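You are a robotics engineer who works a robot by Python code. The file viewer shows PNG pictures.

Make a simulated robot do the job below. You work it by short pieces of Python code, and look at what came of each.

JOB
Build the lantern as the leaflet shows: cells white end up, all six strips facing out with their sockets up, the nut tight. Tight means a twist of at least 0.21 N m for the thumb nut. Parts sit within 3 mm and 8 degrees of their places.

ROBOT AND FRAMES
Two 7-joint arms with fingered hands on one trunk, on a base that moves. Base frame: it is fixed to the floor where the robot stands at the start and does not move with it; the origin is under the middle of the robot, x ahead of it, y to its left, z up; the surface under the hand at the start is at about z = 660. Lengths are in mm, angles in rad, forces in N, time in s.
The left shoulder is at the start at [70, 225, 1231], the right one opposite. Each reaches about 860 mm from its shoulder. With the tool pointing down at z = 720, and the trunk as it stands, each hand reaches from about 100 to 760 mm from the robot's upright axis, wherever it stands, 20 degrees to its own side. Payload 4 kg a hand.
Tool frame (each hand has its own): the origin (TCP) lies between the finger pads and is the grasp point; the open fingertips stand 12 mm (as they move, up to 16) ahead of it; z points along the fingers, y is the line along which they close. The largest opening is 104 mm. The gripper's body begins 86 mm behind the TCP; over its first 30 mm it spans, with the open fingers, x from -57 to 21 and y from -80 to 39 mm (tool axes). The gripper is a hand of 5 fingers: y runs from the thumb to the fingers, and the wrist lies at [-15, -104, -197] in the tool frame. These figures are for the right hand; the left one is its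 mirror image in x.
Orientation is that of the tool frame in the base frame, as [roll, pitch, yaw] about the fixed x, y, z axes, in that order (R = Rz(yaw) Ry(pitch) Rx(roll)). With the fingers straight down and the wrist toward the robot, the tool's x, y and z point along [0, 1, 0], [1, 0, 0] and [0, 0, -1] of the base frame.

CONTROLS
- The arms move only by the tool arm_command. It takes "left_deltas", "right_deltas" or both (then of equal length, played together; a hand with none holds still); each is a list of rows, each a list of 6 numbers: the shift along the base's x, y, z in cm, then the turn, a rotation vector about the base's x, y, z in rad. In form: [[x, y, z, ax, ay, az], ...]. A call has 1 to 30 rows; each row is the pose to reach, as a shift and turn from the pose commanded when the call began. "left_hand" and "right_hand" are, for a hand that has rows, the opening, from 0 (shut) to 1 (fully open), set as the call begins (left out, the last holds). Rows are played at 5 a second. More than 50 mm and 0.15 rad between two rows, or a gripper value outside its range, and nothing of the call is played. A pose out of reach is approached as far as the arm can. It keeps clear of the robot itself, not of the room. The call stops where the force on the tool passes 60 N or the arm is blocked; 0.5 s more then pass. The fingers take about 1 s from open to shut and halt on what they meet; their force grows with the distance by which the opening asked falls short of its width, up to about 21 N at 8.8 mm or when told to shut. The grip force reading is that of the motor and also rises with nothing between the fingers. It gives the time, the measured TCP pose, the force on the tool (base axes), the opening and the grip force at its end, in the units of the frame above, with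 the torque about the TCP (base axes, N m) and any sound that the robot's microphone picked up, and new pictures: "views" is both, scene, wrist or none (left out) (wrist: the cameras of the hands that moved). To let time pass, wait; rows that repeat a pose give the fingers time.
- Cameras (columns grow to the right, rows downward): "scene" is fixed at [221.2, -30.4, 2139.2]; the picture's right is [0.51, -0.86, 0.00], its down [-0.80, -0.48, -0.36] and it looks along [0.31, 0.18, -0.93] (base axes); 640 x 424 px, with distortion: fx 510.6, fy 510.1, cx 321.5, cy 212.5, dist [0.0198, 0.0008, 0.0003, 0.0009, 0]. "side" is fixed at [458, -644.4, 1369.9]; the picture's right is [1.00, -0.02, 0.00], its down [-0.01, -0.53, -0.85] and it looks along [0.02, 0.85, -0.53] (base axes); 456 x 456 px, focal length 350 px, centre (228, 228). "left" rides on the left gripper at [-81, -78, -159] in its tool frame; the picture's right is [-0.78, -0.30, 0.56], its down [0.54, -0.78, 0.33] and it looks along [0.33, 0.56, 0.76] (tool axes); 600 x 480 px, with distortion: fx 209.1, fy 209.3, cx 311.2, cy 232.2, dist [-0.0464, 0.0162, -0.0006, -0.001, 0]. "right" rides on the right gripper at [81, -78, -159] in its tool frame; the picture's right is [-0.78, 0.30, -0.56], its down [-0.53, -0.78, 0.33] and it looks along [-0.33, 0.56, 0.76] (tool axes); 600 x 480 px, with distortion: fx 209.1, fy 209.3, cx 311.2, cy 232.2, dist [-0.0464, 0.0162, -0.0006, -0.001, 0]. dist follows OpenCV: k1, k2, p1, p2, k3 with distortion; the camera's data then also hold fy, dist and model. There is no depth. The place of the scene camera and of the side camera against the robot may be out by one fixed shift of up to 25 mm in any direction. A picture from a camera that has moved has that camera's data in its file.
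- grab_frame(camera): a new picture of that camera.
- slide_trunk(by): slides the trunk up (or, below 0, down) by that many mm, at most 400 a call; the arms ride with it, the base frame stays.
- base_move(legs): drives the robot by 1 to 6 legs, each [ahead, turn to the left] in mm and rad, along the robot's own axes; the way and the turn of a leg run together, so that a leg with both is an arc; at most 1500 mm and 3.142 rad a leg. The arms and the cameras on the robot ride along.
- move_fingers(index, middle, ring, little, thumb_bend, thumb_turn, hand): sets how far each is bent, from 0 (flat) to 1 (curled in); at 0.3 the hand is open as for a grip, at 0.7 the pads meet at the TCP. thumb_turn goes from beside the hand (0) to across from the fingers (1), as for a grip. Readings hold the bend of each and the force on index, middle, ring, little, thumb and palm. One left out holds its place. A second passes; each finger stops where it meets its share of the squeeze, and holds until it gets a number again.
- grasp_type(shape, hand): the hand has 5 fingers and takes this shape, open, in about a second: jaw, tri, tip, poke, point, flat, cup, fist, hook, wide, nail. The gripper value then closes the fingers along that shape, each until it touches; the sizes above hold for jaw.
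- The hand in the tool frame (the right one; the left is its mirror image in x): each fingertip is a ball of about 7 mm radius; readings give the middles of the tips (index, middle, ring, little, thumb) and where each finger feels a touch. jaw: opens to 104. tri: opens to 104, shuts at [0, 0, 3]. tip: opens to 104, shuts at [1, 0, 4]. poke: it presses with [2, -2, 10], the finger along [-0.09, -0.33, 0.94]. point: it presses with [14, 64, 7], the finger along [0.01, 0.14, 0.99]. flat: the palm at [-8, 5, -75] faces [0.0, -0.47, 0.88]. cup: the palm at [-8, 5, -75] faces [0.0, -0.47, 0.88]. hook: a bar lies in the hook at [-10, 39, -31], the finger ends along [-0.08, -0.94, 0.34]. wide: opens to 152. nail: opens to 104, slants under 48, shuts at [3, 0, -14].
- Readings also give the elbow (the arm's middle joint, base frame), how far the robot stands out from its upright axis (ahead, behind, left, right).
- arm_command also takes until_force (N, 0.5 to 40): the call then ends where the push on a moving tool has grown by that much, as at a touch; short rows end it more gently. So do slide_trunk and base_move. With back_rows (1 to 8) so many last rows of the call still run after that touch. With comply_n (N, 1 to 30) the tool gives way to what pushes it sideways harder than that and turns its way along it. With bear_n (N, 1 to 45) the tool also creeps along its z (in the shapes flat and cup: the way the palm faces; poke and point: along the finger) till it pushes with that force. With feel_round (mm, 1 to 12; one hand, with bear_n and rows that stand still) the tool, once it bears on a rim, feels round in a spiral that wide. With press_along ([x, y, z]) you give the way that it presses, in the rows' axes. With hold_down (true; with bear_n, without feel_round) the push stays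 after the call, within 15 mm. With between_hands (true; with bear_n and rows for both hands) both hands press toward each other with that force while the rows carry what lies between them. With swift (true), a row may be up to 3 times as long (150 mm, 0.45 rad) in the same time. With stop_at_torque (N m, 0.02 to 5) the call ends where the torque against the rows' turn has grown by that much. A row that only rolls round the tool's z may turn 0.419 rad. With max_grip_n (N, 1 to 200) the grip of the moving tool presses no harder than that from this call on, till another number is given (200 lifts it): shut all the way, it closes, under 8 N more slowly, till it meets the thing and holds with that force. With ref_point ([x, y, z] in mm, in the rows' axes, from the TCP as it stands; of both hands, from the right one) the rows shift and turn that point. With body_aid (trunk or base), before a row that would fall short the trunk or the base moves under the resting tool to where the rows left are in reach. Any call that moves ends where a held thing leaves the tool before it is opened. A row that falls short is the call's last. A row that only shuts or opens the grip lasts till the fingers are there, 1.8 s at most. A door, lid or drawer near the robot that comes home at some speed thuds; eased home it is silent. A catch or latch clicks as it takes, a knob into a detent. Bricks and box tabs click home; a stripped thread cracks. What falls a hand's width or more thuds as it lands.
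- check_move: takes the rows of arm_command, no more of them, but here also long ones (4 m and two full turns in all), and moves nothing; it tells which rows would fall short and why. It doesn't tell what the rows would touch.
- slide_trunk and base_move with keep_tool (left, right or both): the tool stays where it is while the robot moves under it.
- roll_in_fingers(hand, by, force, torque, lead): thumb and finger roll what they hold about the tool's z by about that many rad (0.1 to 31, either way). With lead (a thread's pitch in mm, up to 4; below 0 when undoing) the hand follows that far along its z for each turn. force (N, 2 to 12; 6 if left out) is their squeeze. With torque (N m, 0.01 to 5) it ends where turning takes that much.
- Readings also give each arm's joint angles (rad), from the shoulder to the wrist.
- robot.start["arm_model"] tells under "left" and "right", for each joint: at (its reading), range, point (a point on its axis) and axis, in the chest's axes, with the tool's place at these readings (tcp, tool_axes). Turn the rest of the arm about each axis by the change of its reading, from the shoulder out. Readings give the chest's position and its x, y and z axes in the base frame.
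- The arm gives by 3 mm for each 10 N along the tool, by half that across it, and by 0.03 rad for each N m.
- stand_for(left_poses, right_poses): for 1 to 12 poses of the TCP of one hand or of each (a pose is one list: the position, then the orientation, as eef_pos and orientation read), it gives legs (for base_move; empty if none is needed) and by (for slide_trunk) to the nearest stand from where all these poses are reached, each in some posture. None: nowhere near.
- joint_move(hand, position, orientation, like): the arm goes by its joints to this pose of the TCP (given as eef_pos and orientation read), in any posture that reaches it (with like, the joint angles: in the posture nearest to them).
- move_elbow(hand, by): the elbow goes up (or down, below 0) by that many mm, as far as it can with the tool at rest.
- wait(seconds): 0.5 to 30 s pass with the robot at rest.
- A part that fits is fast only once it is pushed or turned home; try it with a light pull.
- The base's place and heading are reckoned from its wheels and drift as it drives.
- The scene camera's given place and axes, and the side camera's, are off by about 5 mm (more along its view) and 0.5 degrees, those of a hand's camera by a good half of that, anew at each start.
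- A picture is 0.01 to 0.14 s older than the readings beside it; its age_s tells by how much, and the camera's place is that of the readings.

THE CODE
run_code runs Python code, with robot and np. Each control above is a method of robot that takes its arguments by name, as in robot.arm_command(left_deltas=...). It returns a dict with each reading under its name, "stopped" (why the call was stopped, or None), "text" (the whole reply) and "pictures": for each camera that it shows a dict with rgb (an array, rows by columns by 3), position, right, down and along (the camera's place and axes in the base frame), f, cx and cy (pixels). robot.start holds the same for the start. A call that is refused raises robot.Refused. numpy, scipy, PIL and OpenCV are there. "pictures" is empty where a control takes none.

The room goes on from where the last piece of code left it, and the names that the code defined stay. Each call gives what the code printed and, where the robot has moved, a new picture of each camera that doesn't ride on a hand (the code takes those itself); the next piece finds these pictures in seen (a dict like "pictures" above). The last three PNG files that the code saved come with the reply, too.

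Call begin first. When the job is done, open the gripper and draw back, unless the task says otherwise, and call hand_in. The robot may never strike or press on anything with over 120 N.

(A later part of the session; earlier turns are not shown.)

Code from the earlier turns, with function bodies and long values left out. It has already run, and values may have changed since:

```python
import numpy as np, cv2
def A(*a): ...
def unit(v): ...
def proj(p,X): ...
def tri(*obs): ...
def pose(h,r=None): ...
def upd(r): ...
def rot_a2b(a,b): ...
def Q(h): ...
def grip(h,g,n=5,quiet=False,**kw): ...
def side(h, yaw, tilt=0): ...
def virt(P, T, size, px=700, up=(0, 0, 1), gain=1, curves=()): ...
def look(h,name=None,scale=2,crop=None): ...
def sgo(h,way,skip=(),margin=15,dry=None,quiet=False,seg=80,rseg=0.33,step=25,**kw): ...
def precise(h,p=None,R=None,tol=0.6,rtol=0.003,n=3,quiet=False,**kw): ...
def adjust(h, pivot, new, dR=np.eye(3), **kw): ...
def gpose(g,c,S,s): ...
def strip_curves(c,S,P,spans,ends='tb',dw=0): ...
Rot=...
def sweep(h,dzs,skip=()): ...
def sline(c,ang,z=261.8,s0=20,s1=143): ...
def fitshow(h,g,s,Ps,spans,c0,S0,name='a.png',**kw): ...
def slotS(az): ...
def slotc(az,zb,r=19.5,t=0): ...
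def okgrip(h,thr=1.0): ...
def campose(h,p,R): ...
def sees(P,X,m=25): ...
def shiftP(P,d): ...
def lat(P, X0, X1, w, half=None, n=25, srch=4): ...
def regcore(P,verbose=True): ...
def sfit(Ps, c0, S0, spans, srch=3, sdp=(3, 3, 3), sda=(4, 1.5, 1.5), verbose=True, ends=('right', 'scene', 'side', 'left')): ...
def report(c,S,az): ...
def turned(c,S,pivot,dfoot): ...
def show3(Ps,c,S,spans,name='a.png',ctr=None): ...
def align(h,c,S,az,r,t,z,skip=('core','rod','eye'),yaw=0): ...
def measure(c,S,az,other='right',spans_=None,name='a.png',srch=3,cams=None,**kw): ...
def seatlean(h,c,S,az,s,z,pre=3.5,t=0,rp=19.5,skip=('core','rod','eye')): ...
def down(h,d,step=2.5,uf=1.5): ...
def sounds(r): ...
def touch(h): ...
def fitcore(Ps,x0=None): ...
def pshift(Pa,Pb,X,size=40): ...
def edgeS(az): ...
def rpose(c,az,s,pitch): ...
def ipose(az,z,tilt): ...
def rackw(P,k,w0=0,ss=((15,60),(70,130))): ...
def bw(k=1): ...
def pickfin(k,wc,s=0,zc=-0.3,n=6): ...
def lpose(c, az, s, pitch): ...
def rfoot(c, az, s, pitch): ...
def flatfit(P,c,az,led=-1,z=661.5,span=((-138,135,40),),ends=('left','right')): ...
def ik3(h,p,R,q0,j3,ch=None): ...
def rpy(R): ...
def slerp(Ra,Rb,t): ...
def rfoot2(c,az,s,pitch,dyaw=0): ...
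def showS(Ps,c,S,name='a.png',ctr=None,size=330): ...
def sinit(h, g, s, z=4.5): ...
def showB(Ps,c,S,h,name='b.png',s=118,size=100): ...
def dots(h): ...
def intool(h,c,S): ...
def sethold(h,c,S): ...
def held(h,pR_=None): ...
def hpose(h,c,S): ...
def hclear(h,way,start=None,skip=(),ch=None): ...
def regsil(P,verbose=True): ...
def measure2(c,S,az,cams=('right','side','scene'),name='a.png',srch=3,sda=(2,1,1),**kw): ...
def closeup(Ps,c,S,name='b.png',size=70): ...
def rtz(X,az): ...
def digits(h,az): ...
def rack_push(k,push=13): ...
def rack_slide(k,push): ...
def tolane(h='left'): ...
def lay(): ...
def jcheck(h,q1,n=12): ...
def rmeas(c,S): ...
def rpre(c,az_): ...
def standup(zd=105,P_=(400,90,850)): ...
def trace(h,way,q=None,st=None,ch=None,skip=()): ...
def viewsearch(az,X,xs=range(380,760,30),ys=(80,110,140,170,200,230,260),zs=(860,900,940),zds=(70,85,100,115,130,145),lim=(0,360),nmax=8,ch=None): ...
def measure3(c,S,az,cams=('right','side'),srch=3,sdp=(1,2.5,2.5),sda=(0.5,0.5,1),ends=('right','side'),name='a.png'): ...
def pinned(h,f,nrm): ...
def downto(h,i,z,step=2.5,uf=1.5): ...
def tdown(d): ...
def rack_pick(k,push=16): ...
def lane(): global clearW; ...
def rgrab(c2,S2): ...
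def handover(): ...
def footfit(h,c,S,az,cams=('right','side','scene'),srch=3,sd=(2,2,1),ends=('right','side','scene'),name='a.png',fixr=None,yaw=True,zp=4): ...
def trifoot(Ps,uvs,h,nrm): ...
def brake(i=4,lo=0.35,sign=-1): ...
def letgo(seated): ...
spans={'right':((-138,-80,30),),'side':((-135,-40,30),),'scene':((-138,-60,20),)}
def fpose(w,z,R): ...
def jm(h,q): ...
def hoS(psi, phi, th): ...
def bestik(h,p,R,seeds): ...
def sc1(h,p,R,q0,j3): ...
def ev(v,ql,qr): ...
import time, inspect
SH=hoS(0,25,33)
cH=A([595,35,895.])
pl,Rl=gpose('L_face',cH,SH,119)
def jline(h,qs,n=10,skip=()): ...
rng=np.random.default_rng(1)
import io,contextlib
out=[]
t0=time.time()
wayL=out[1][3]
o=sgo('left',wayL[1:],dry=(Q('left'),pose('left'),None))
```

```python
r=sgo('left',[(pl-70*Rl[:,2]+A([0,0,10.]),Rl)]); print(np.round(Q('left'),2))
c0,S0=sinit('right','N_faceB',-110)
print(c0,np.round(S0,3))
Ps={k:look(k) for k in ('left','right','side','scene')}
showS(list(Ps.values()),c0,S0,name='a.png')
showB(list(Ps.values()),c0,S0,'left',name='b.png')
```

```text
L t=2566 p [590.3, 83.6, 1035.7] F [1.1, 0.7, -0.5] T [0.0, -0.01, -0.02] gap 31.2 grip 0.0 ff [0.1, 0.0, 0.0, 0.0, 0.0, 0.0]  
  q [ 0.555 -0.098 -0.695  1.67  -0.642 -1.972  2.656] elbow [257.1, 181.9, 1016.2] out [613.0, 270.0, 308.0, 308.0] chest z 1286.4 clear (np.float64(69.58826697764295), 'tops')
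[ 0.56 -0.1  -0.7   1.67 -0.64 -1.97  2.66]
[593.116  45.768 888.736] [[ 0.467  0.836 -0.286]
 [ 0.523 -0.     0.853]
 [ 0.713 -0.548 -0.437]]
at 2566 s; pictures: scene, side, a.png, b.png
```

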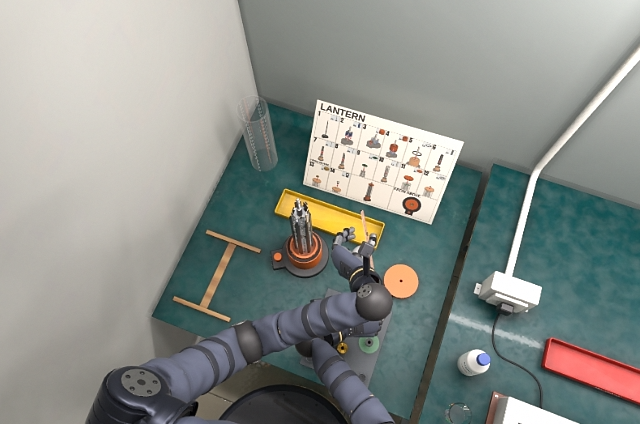

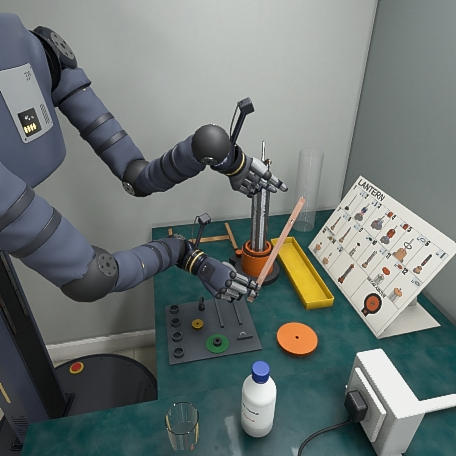

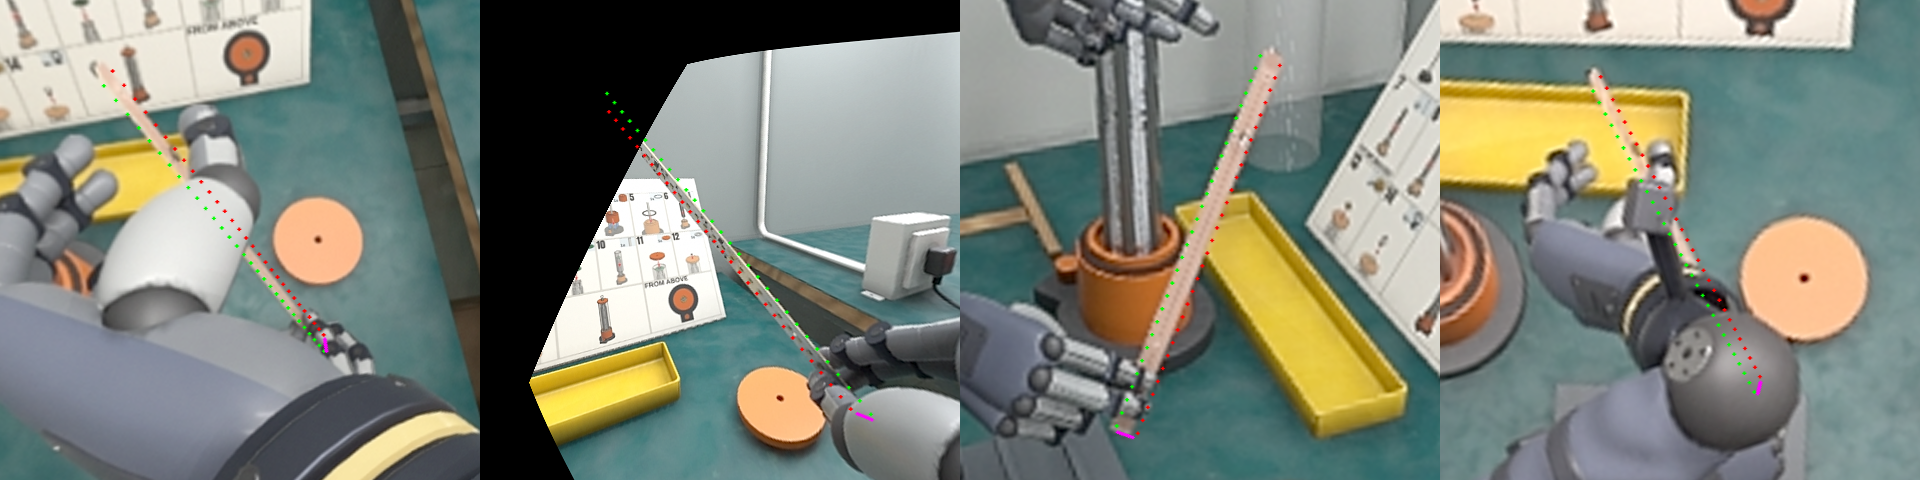

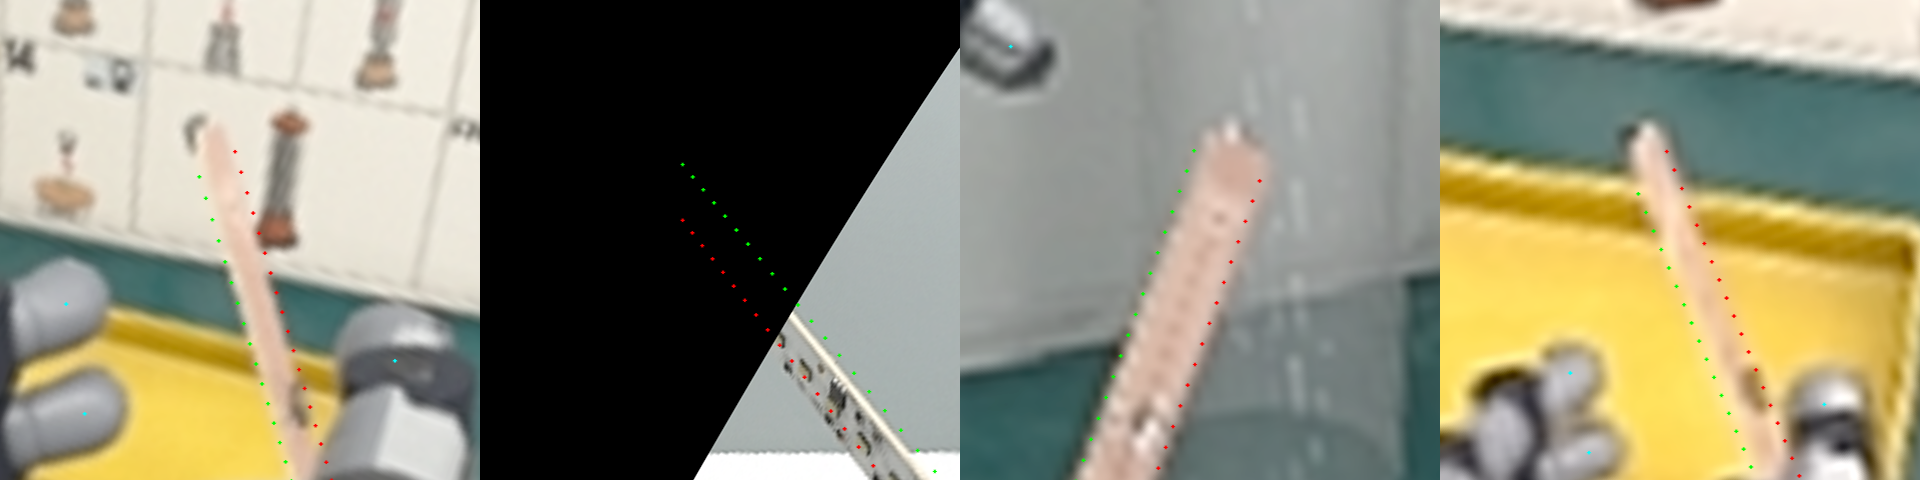

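```python
print(spans)
pv=c0+119*S0[:,0]
dR=SH@S0.T
print(np.degrees(Rot.from_matrix(dR).as_rotvec()), pv, pl)
adjust('right',pv,cH+119*SH[:,0],dR)
c0,S0=sinit('right','N_faceB',-110)
print(c0,np.round(S0,3)); print(np.round(Q('right'),2))
Ps={k:look(k) for k in ('left','right','side','scene')}
showS(list(Ps.values()),c0,S0,name='a.png')
showB(list(Ps.values()),c0,S0,'left',name='b.png')
```

```text
{'right': ((-138, -80, 30),), 'side': ((-135, -40, 30),), 'scene': ((-138, -60, 20),)}
[ 5.453 -0.231 -3.549] [648.722 107.957 973.598] [650.804  85.292 987.357]
[593.897  34.969 895.382] [[ 0.486  0.844 -0.228]
 [ 0.423  0.001  0.906]
 [ 0.765 -0.537 -0.357]]
[ 0.51 -0.08 -1.41  1.01  2.44  1.71 -0.18]
at 2567 s; pictures: scene, side, a.png, b.png
```

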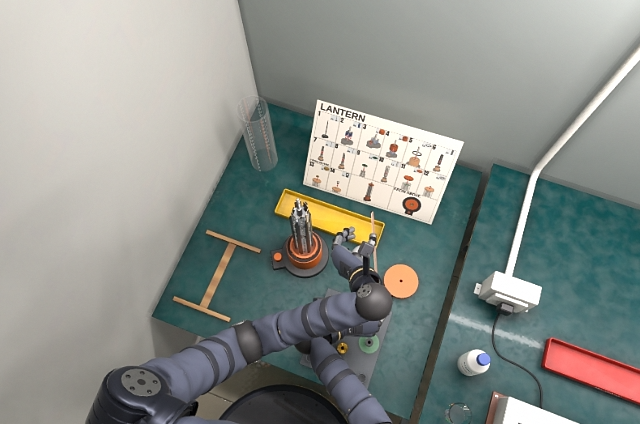

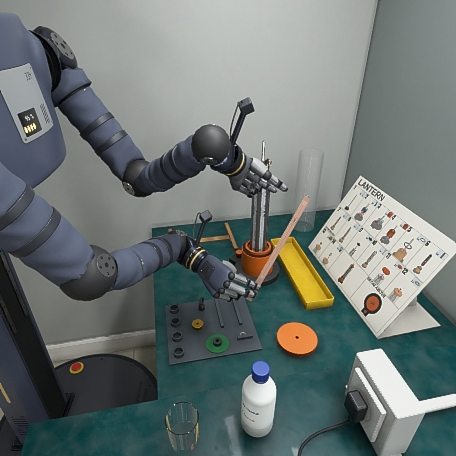

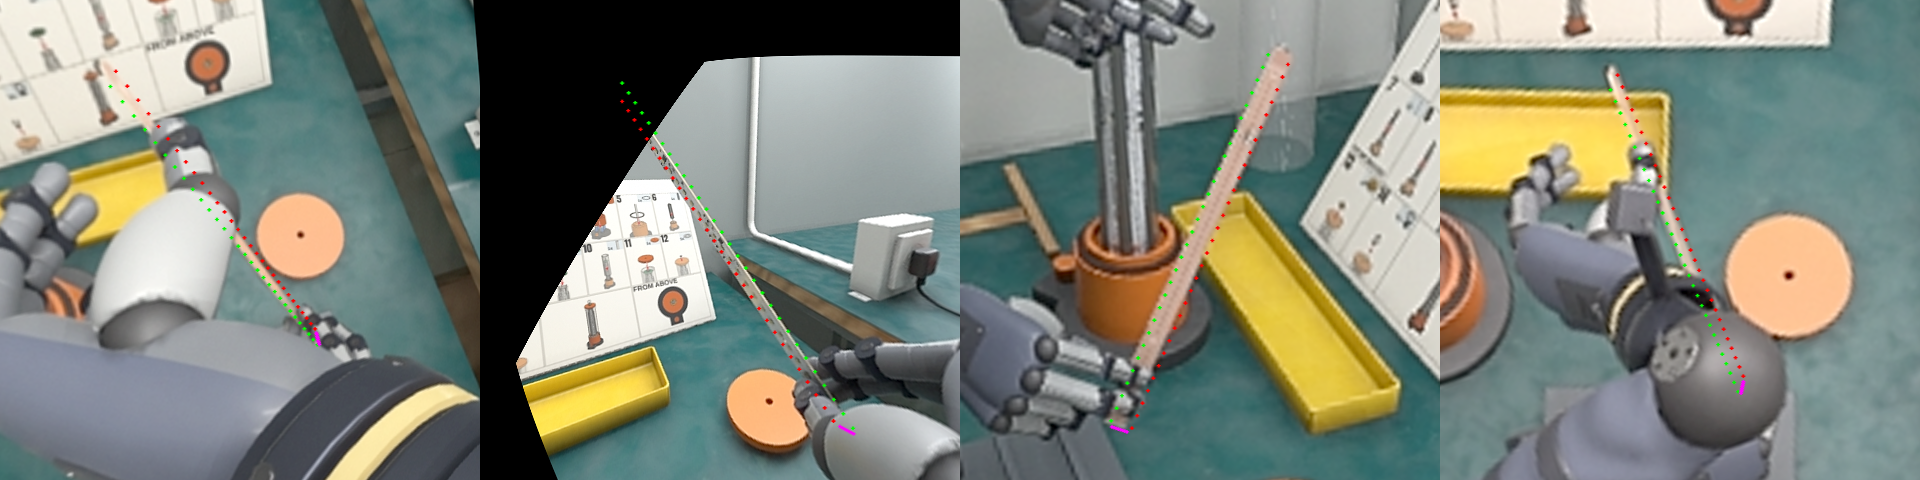

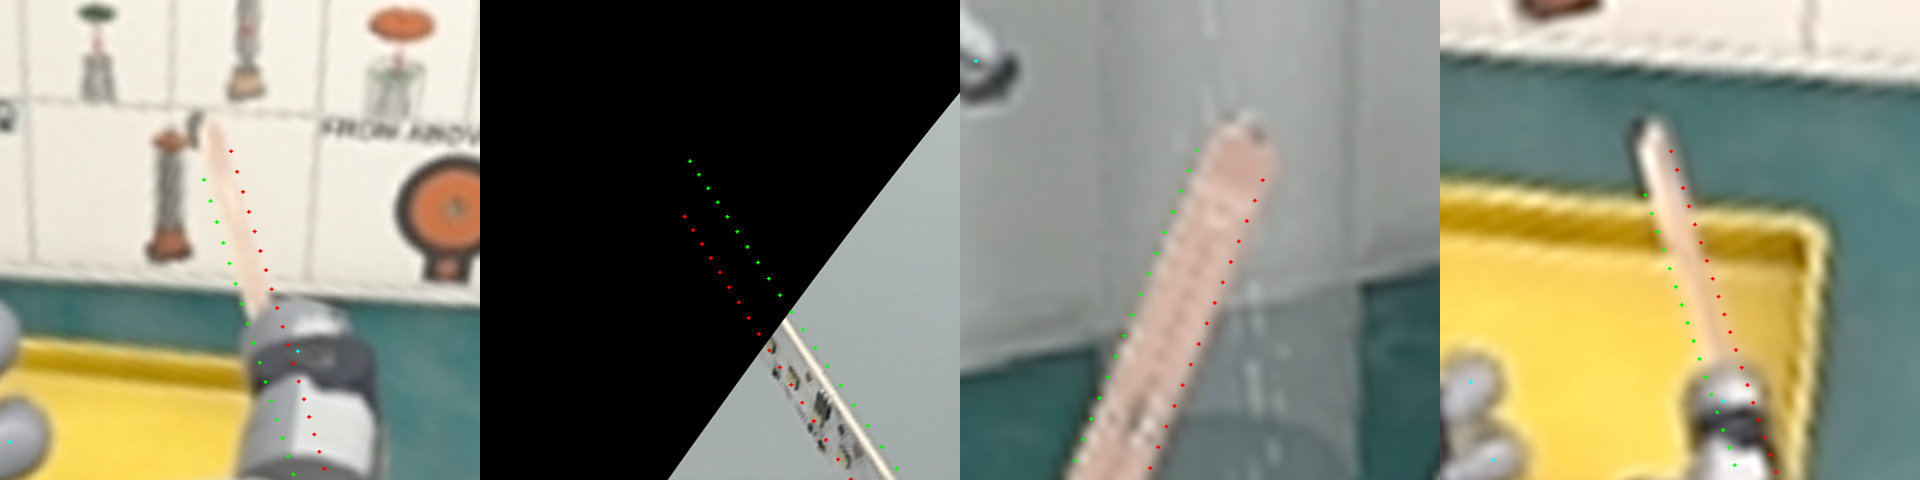

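```python
cS,SS=c0.copy(),S0.copy()
pl,Rl2=gpose('L_face',cS,SS,120)
r=sgo('left',[(pl-25*Rl2[:,2],Rl2)])
precise('left',pl-25*Rl2[:,2],Rl2)
Ps={k:look(k) for k in ('left','side','scene')}
showB(list(Ps.values()),cS,SS,'left',name='b.png',size=90)
print(intool('left',cS,SS))
```

```text
L t=2569 p [626.6, 85.0, 1003.4] F [0.3, 1.5, -0.2] T [0.0, 0.0, -0.02] gap 31.2 grip 0.0 ff [0.0, 0.1, 0.0, 0.0, 0.1, 0.0]  
  q [ 0.613 -0.072 -0.721  1.487 -0.553 -1.852  2.784] elbow [268.0, 188.8, 1028.2] out [650.0, 270.0, 308.0, 308.0] chest z 1287.5 clear (np.float64(66.25879233168469), 'core')
precise left 2 [ 628.1   85.7 1002.5] err [-1.03  0.32 -0.75] [ 0.31 -0.05  0.37]
left s 119.1 strip in tool [ 0.1 -1.  29. ] u [-1.     0.001  0.004] n [0.001 1.    0.007]
119.06438436873164
at 2571 s; pictures: scene, side, b.png
```

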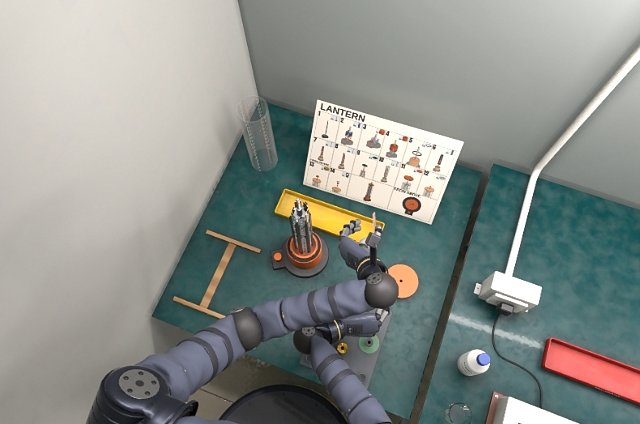

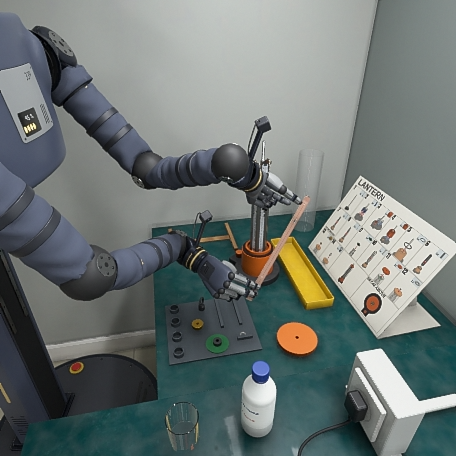

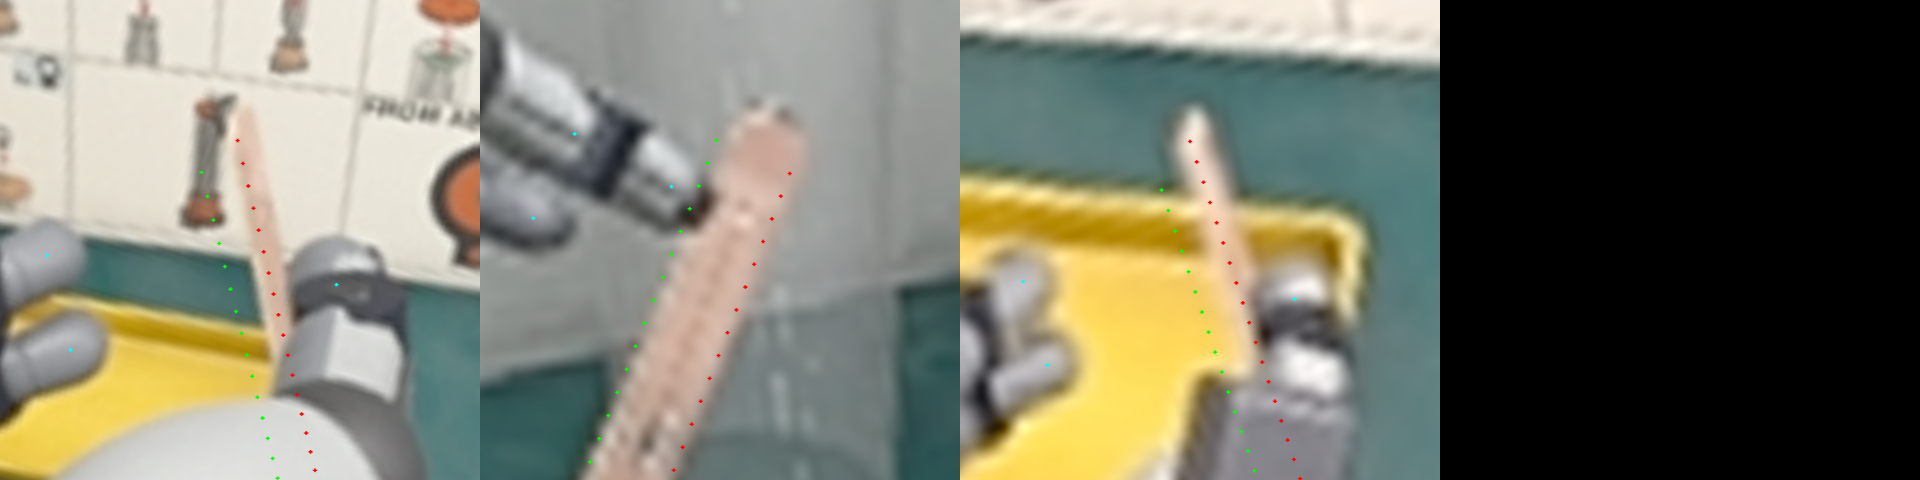

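```python
r=robot.wait(seconds=1.0); upd(r)
c0,S0=sinit('right','N_faceB',-110)
print(c0+119*S0[:,0]-(cS+119*SS[:,0]))
Ps={k:look(k) for k in ('left','side','scene')}
T=c0+135*S0[:,0]
Vs=[virt(P,T,50,px=600,curves=strip_curves(c0,S0,P,((100,141,12),),ends='t')) for P in Ps.values()]
print(type(Vs[0]))
```

```text
[-0.046 -0.4    0.438]
<class 'dict'>
at 2572 s; pictures: scene, side
```

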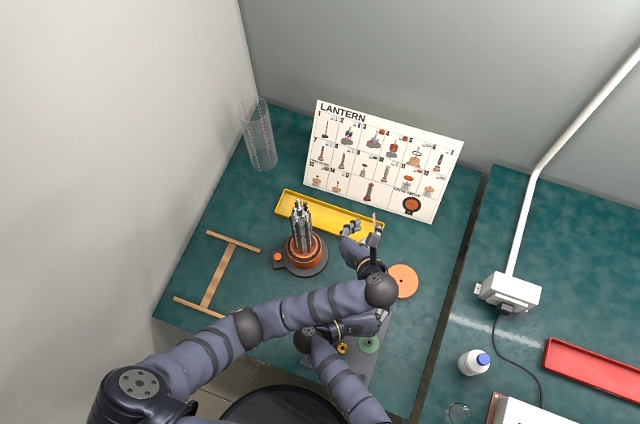

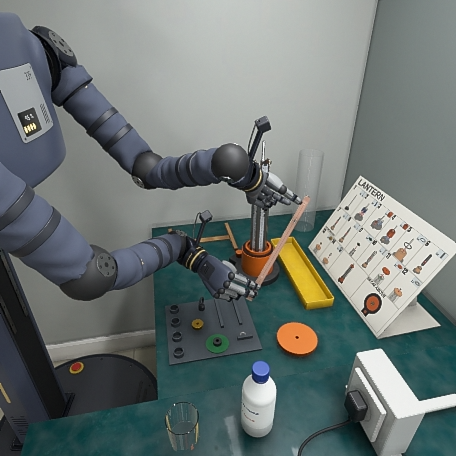

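```python
from PIL import Image
print(Vs[0].keys())
def cat(Vs,name):
    im=np.concatenate([V['rgb'] for V in Vs],1); Image.fromarray(np.clip(im,0,255).astype(np.uint8)).save(name)
cat(Vs,'a.png')
```

```text
dict_keys(['position', 'right', 'down', 'along', 'f', 'cx', 'cy', 'rgb'])
at 2572 s; pictures: a.png
```

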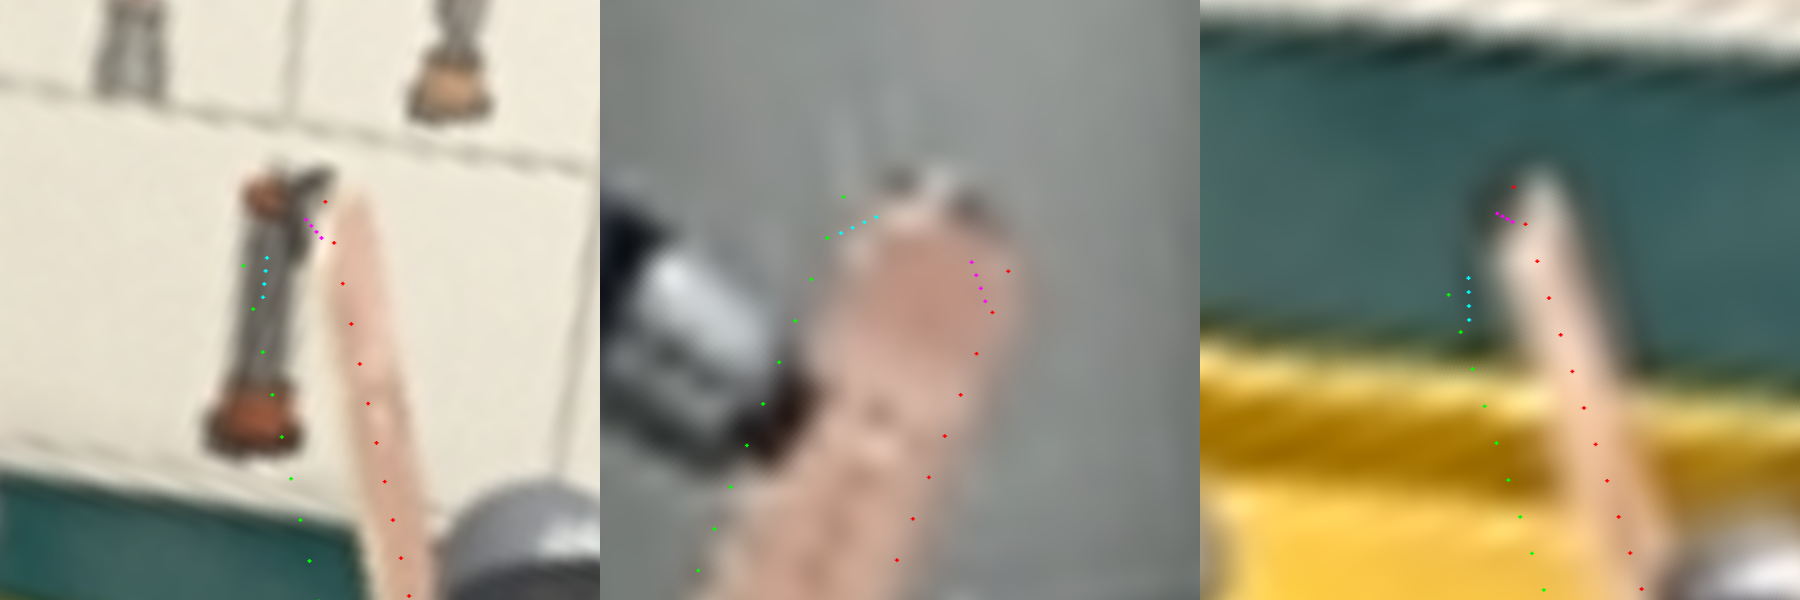

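```python
X,res=tri((Vs[0],(338,215)),(Vs[1],(345,222)),(Vs[2],(328,215)))
print(X,res, S0.T@(X-c0))
piv=c0-110*S0[:,0]
u=unit(X-piv); dR=rot_a2b(S0[:,0],u)
SS=dR@S0; cS=X-143*u
print(cS,np.round(SS,3), SS.T@(piv-cS))
pl,Rl2=gpose('L_face',cS,SS,119)
pl=pl+0.8*Rl2[:,1]+1.2*Rl2[:,2]
r=sgo('left',[(pl,Rl2)],step=8,until_force=2)
precise('left',pl,Rl2)
Ps={k:look(k) for k in ('left','side','scene')}
showB(list(Ps.values()),cS,SS,'left',name='b.png',size=90)
print(intool('left',cS,SS), touch('left')[0], touch('right')[0])
```

```text
[ 663.688   90.541 1006.562] [0.4 0.7 0.8] [142.302  -0.413  -4.744]
[593.875  32.284 896.194] [[ 0.488  0.845 -0.219]
 [ 0.407  0.002  0.913]
 [ 0.772 -0.535 -0.343]] [-109.347   -0.       0.   ]
L t=2574 p [649.1, 81.4, 988.7] F [0.0, 0.3, 1.3] T [-0.01, -0.03, 0.0] gap 31.2 grip 0.0 ff [0.1, 0.0, 0.0, 0.1, 0.0, 0.0]  
  q [ 0.649 -0.089 -0.717  1.36  -0.534 -1.78   2.822] elbow [279.4, 184.4, 1036.3] out [672.0, 270.0, 308.0, 308.0] chest z 1288.5 clear (np.float64(74.245791587224), 'core')
precise left 2 [649.9  81.5 989. ] err [0.48 0.41 0.34] [ 0.17 -0.14 -0.03]
left s 119.7 strip in tool [ 0.  -0.9  2.1] u [-1.     0.003  0.003] n [0.003 1.    0.   ]
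119.66783722352811 [0.0, 0.0, 0.0, 0.1, 0.0, 0.0] [3.0, 2.3, 0.0, 0.1, 5.4, 0.0]
at 2577 s; pictures: scene, side, b.png
```

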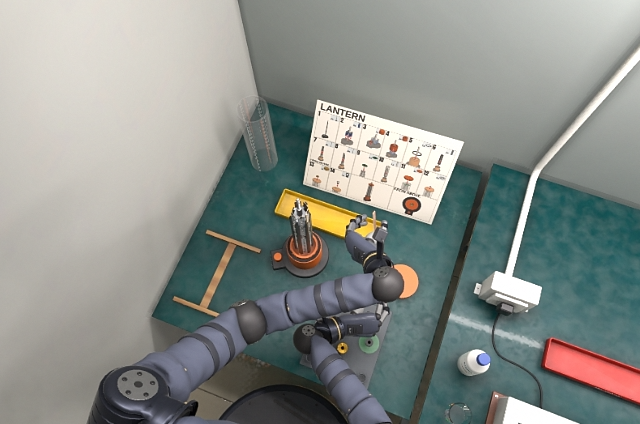

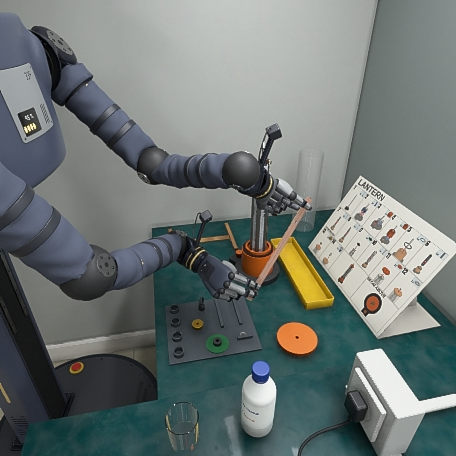

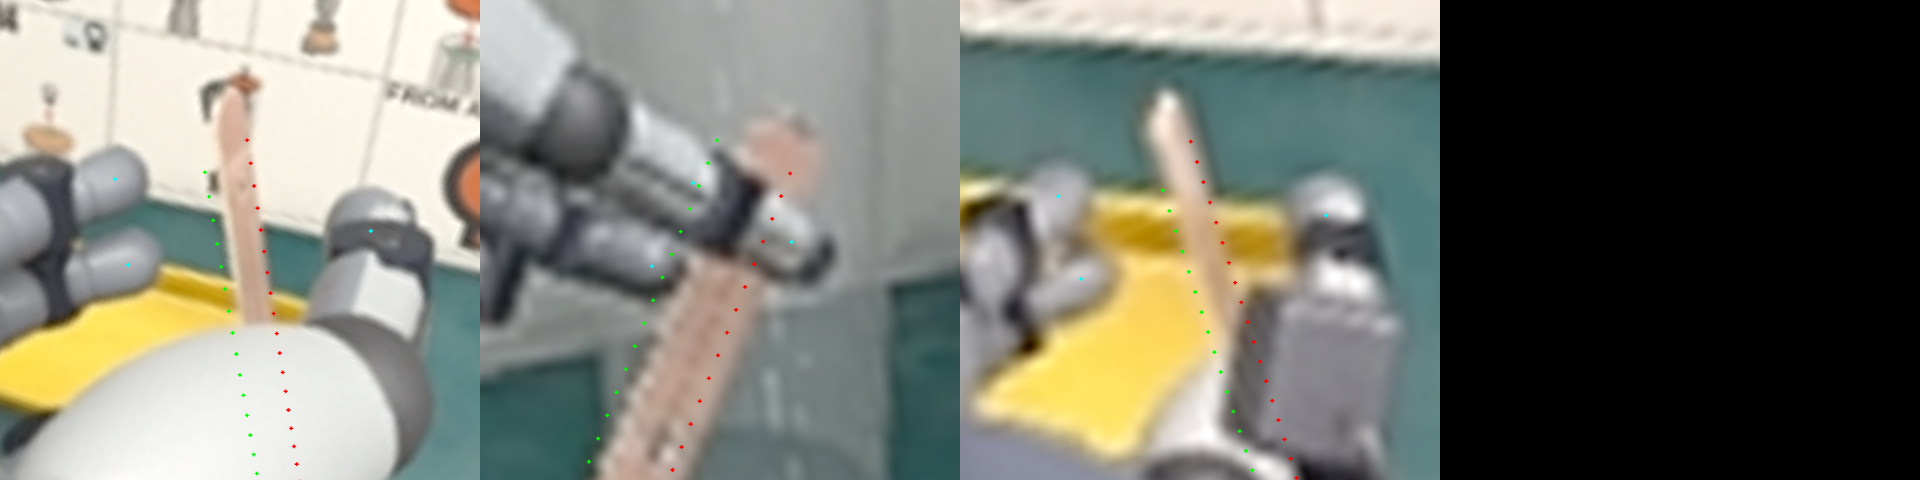

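```python
r=grip('right',0.0,max_grip_n=9)
def pinkline(P,c,S,ss,half=25):
    out=[]
    for s in ss:
        X0=c+s*S[:,0]
        ws=np.arange(-half,half+.01,0.25)
        uv=A([proj(P,X0+w*S[:,1]) for w in ws]).reshape(-1,2)
        import cv2
        v=cv2.remap(P['rgb'].astype(np.float32),uv[:,0].astype(np.float32)[None],uv[:,1].astype(np.float32)[None],cv2.INTER_LINEAR)[0]
        m=(v[:,0]-v[:,2]>15)&(v[:,0]-v[:,1]>12)&(v[:,2]>100)
        out.append((s,np.round(ws[m].mean(),1) if m.sum()>8 else None, m.sum()/4))
    return out
for k in range(2):
    Pd=look('side'); print(pinkline(Pd,cS,SS,(-60,-20,20,50,70,90,100,137)))
    r=robot.wait(seconds=1.0); upd(r)
print(touch('right'))
Ps={k:look(k) for k in ('left','side','scene')}
showB(list(Ps.values()),cS,SS,'left',name='b.png',size=90)
```

```text
R t=2578 p [536.3, -12.5, 813.6] F [1.5, -0.2, -0.2] T [0.01, -0.02, 0.01] gap 0.0 grip 9.0 ff [4.7, 4.0, 0.0, 0.0, 8.6, 0.1]  
[(-60, np.float64(-1.8), np.float64(13.75)), (-20, np.float64(0.2), np.float64(14.75)), (20, np.float64(2.2), np.float64(12.75)), (50, np.float64(4.0), np.float64(15.25)), (70, np.float64(5.1), np.float64(15.5)), (90, np.float64(6.0), np.float64(16.25)), (100, np.float64(6.7), np.float64(11.75)), (137, np.float64(8.8), np.float64(17.75))]
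[(-60, np.float64(-1.8), np.float64(13.75)), (-20, np.float64(0.4), np.float64(15.0)), (20, np.float64(2.5), np.float64(12.75)), (50, np.float64(4.0), np.float64(15.25)), (70, np.float64(5.2), np.float64(15.25)), (90, np.float64(6.0), np.float64(16.25)), (100, np.float64(6.5), np.float64(12.0)), (137, np.float64(8.9), np.float64(17.5))]
[[4.6, 3.9, 0.1, 0.0, 8.6, 0.0], [[7.8, 4.3, 3.8], [-8.7, 4.7, 3.9], [-25.2, -3.4, -65.3], [-36.1, -5.5, -70.2], [0.9, -7.4, 3.7]], [[8.2, -0.8, 3.2], [-9.4, -0.1, 3.0], None, None, [1.0, -2.3, 2.7]]]
at 2580 s; pictures: scene, side, b.png
```

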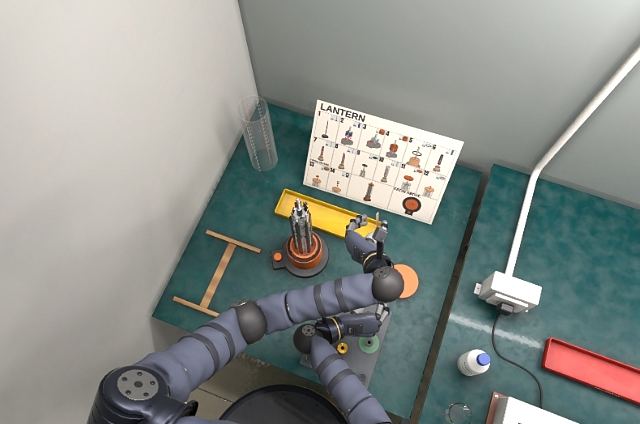

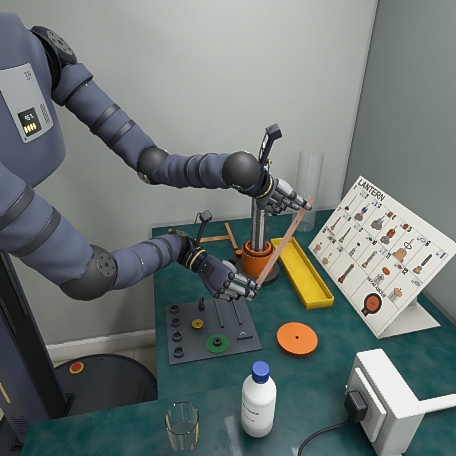

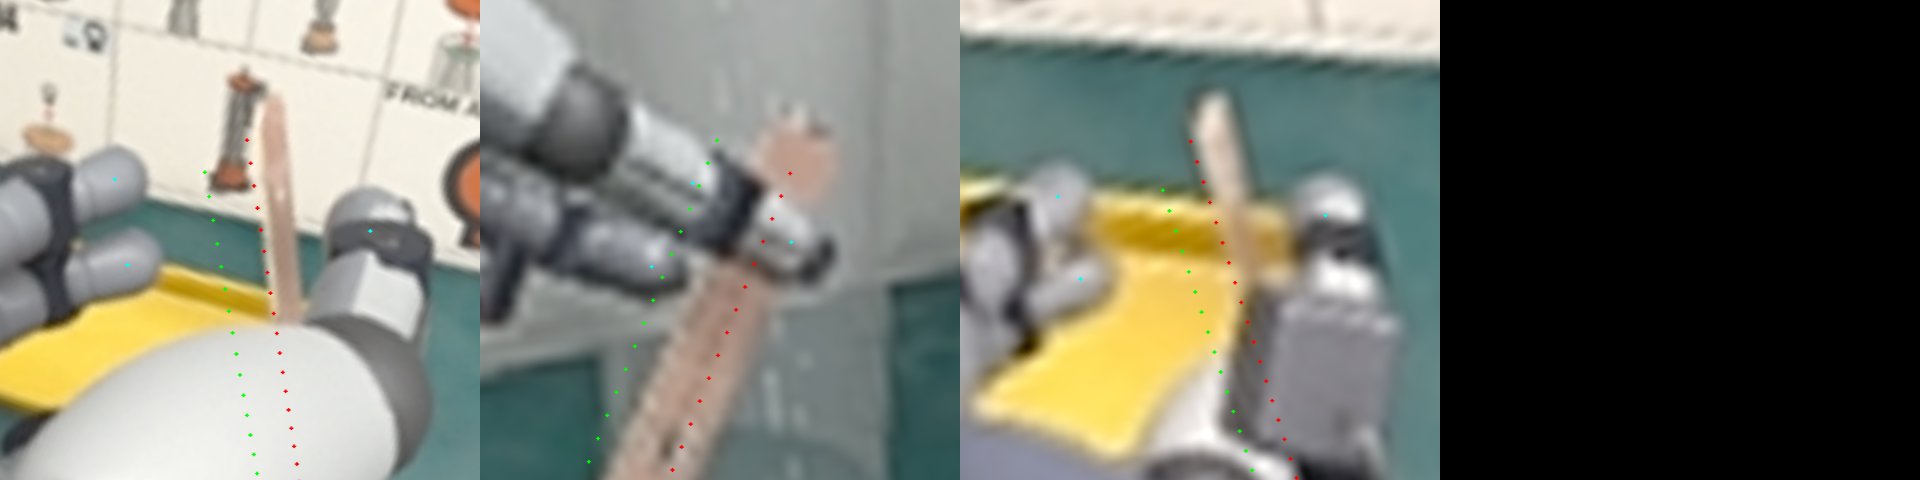

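```python
T=cS+135*SS[:,0]+8*SS[:,1]-5*SS[:,2]
Vs=[virt(P,T,50,px=600) for P in Ps.values()]
cat(Vs,'a.png')
```

```text
at 2580 s; pictures: a.png
```

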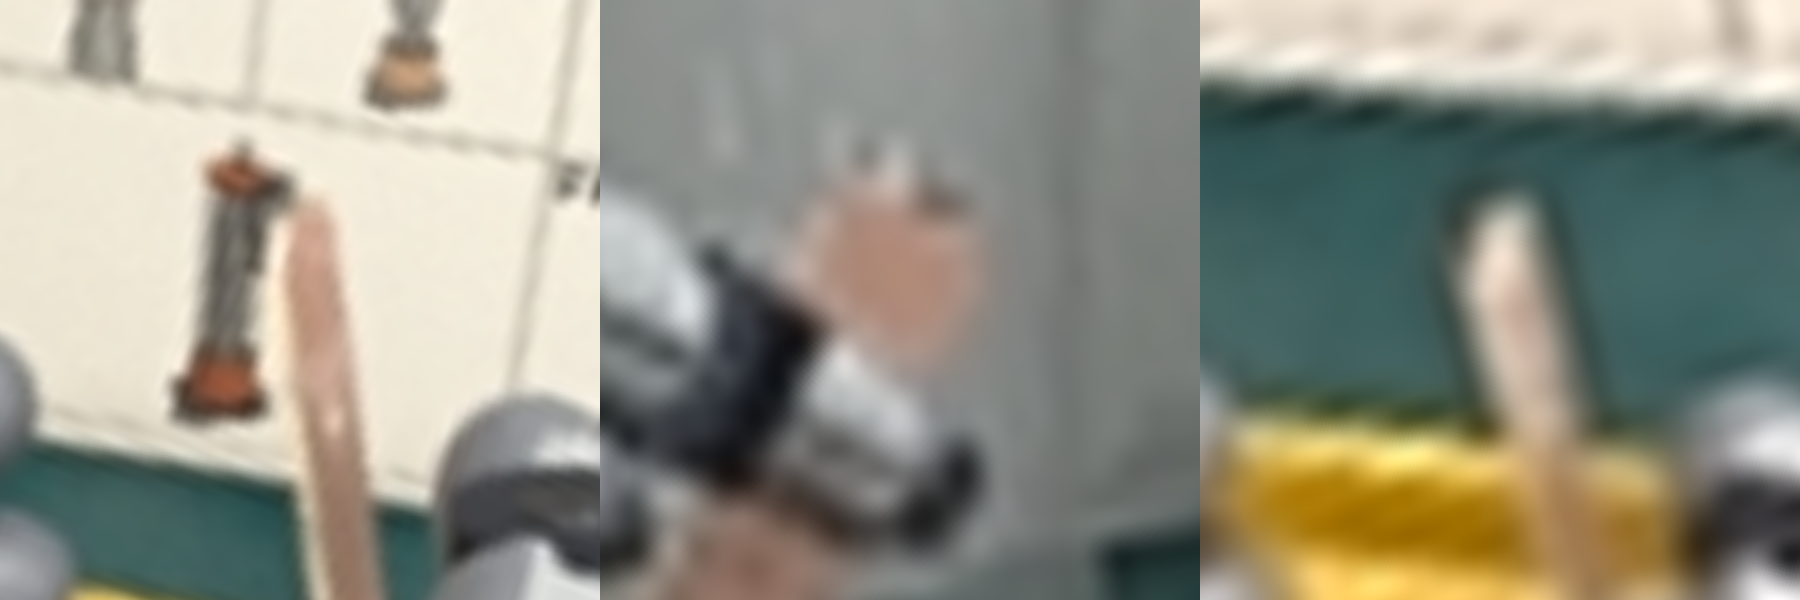

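```python
X,res=tri((Vs[0],(298,218)),(Vs[1],(308,198)),(Vs[2],(298,222)))
print(X,res, SS.T@(X-cS))
piv=cS-110*SS[:,0]-3*SS[:,1]
u=unit(X-piv); dR=rot_a2b(SS[:,0],u)
SS=dR@SS; cS=X-143*u
print(cS,np.round(SS,3), SS.T@(piv-cS))
pl,Rl2=gpose('L_face',cS,SS,119)
pl=pl+0.8*Rl2[:,1]+1.2*Rl2[:,2]
r=sgo('left',[(pl,Rl2)],step=8,until_force=2)
precise('left',pl,Rl2)
Ps={k:look(k) for k in ('left','side','scene')}
showB(list(Ps.values()),cS,SS,'left',name='b.png',size=90)
print(intool('left',cS,SS), touch('left')[0], touch('right')[0])
print(pinkline(Ps['side'],cS,SS,(-60,-20,20,50,70,90,100,137)))
```

```text
[ 669.588   83.776 1006.912] [0.2 1.  1.1] [143.394   4.783  -7.593]
[595.192  29.474 897.525] [[ 0.52   0.829 -0.204]
 [ 0.38  -0.01   0.925]
 [ 0.765 -0.559 -0.32 ]] [-110.627    0.       0.   ]
L t=2582 p [654.4, 75.8, 990.6] F [0.4, 0.4, -0.2] T [-0.03, 0.03, 0.0] gap 31.2 grip 0.1 ff [0.0, 0.0, 0.0, 0.0, 0.0, 0.0]  
  q [ 0.663 -0.11  -0.702  1.332 -0.543 -1.77   2.766] elbow [281.0, 179.4, 1036.3] out [677.0, 270.0, 308.0, 308.0] chest z 1287.7 clear (np.float64(79.53091285354552), 'core')
precise left 2 [655.   75.4 989.6] err [-0.61 -0.2  -1.32] [0.11 0.09 0.23]
left s 117.6 strip in tool [ 0.  -1.2  2.1] u [-1.    -0.001  0.   ] n [-0.001  1.     0.005]
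117.59673824022563 [0.1, 0.0, 0.0, 0.1, 0.0, 0.0] [4.4, 3.4, 0.0, 0.0, 8.0, 0.1]
[(-60, np.float64(-2.1), np.float64(13.5)), (-20, np.float64(-3.8), np.float64(15.75)), (20, np.float64(-4.1), np.float64(13.0)), (50, np.float64(-4.8), np.float64(15.25)), (70, np.float64(-5.0), np.float64(15.75)), (90, np.float64(-5.9), np.float64(16.0)), (100, np.float64(-6.0), np.float64(15.25)), (137, np.float64(-6.8), np.float64(16.75))]
at 2584 s; pictures: scene, side, b.png
```

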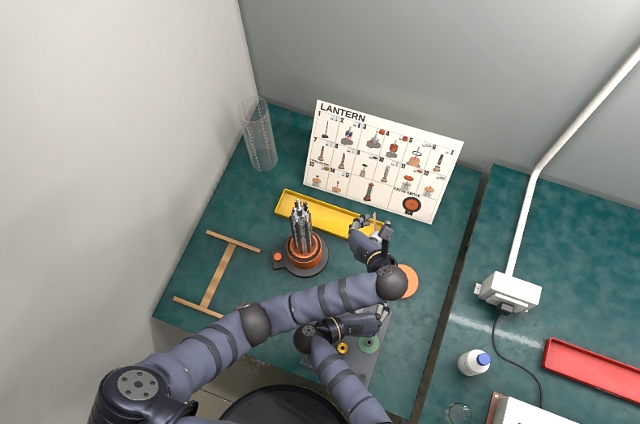

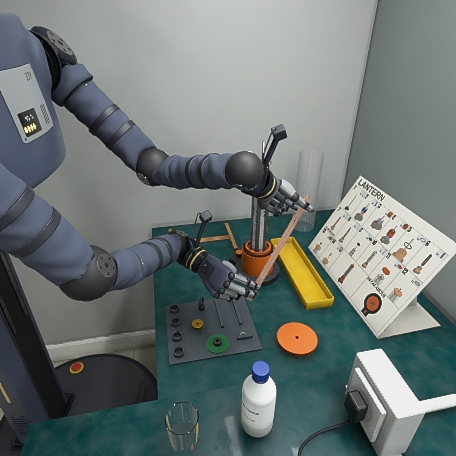

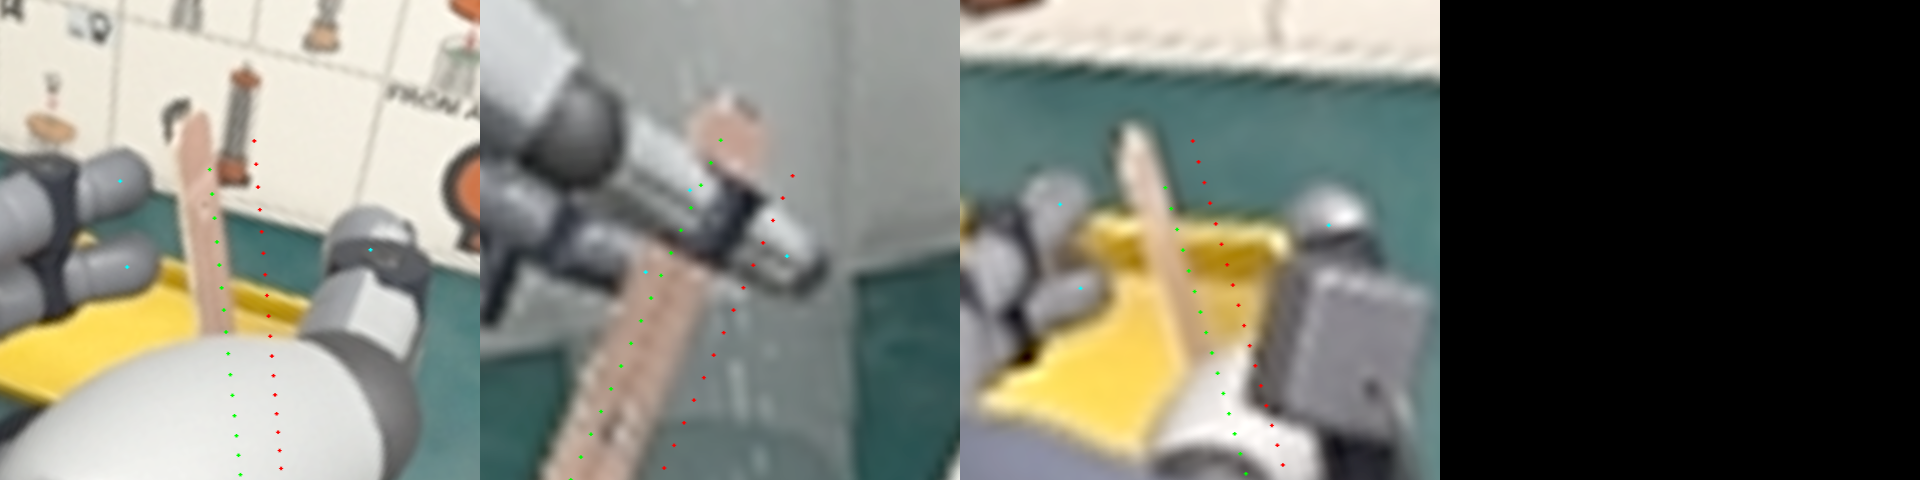

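```python
import cv2
def pinkoff(P,c,S,s,half=22):
    X0=c+s*S[:,0]; d=unit(X0-A(P['position'])); e=unit(np.cross(S[:,0],d))
    ws=np.arange(-half,half+.01,0.25)
    uv=A([proj(P,X0+w*e) for w in ws]).reshape(-1,2)
    v=cv2.remap(P['rgb'].astype(np.float32),uv[:,0].astype(np.float32)[None],uv[:,1].astype(np.float32)[None],cv2.INTER_LINEAR)[0]
    m=(v[:,0]-v[:,2]>10)&(v[:,0]-v[:,1]>5)&(v[:,2]>100)
    return e,(ws[m].mean() if m.sum()>8 else np.nan), m.sum()/4
def wn(c,S):
    Pd,Pc=look('side'),look('scene')
    e1,o1,n1=pinkoff(Pd,c,S,137); e1b,o1b,n1b=pinkoff(Pd,c,S,97); e2,o2,n2=pinkoff(Pc,c,S,135)
    M=A([[e1@S[:,1],e1@S[:,2]],[e2@S[:,1],e2@S[:,2]]])
    x=np.linalg.solve(M,[(o1+o1b)/2,o2*229/245]); print('w,n',np.round(x,1),np.round([o1,o1b,o2]),n1,n1b,n2)
    return x
x=wn(cS,SS)
r=grip('left',0.12,max_grip_n=7)
for k in range(3):
    x=wn(cS,SS); print(touch('left')[0],touch('right')[0])
Ps={k:look(k) for k in ('left','side','scene')}
showB(list(Ps.values()),cS,SS,'left',name='b.png',size=90)
```

```text
w,n [-3.6  5.9] [6. 6. 7.] 18.25 17.0 6.75
L t=2586 p [655.1, 75.5, 988.6] F [-0.2, -0.8, 1.4] T [0.02, -0.01, -0.01] gap 11.1 grip 0.1 ff [0.0, 0.0, 0.0, 0.0, 0.0, 0.1]  
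w,n [1.9 5.2] [0. 1. 4.] 18.25 14.75 7.75
[0.0, 0.0, 0.0, 0.0, 0.0, 0.1] [3.8, 3.8, 0.1, 0.0, 7.8, 0.0]
w,n [2.  5.4] [0. 1. 5.] 18.25 15.0 8.0
[0.0, 0.0, 0.0, 0.0, 0.0, 0.1] [3.8, 3.8, 0.1, 0.0, 7.8, 0.0]
w,n [2.1 5.4] [0. 1. 5.] 18.25 13.75 8.0
[0.0, 0.0, 0.0, 0.0, 0.0, 0.1] [3.8, 3.8, 0.1, 0.0, 7.8, 0.0]
at 2586 s; pictures: scene, side, b.png
```

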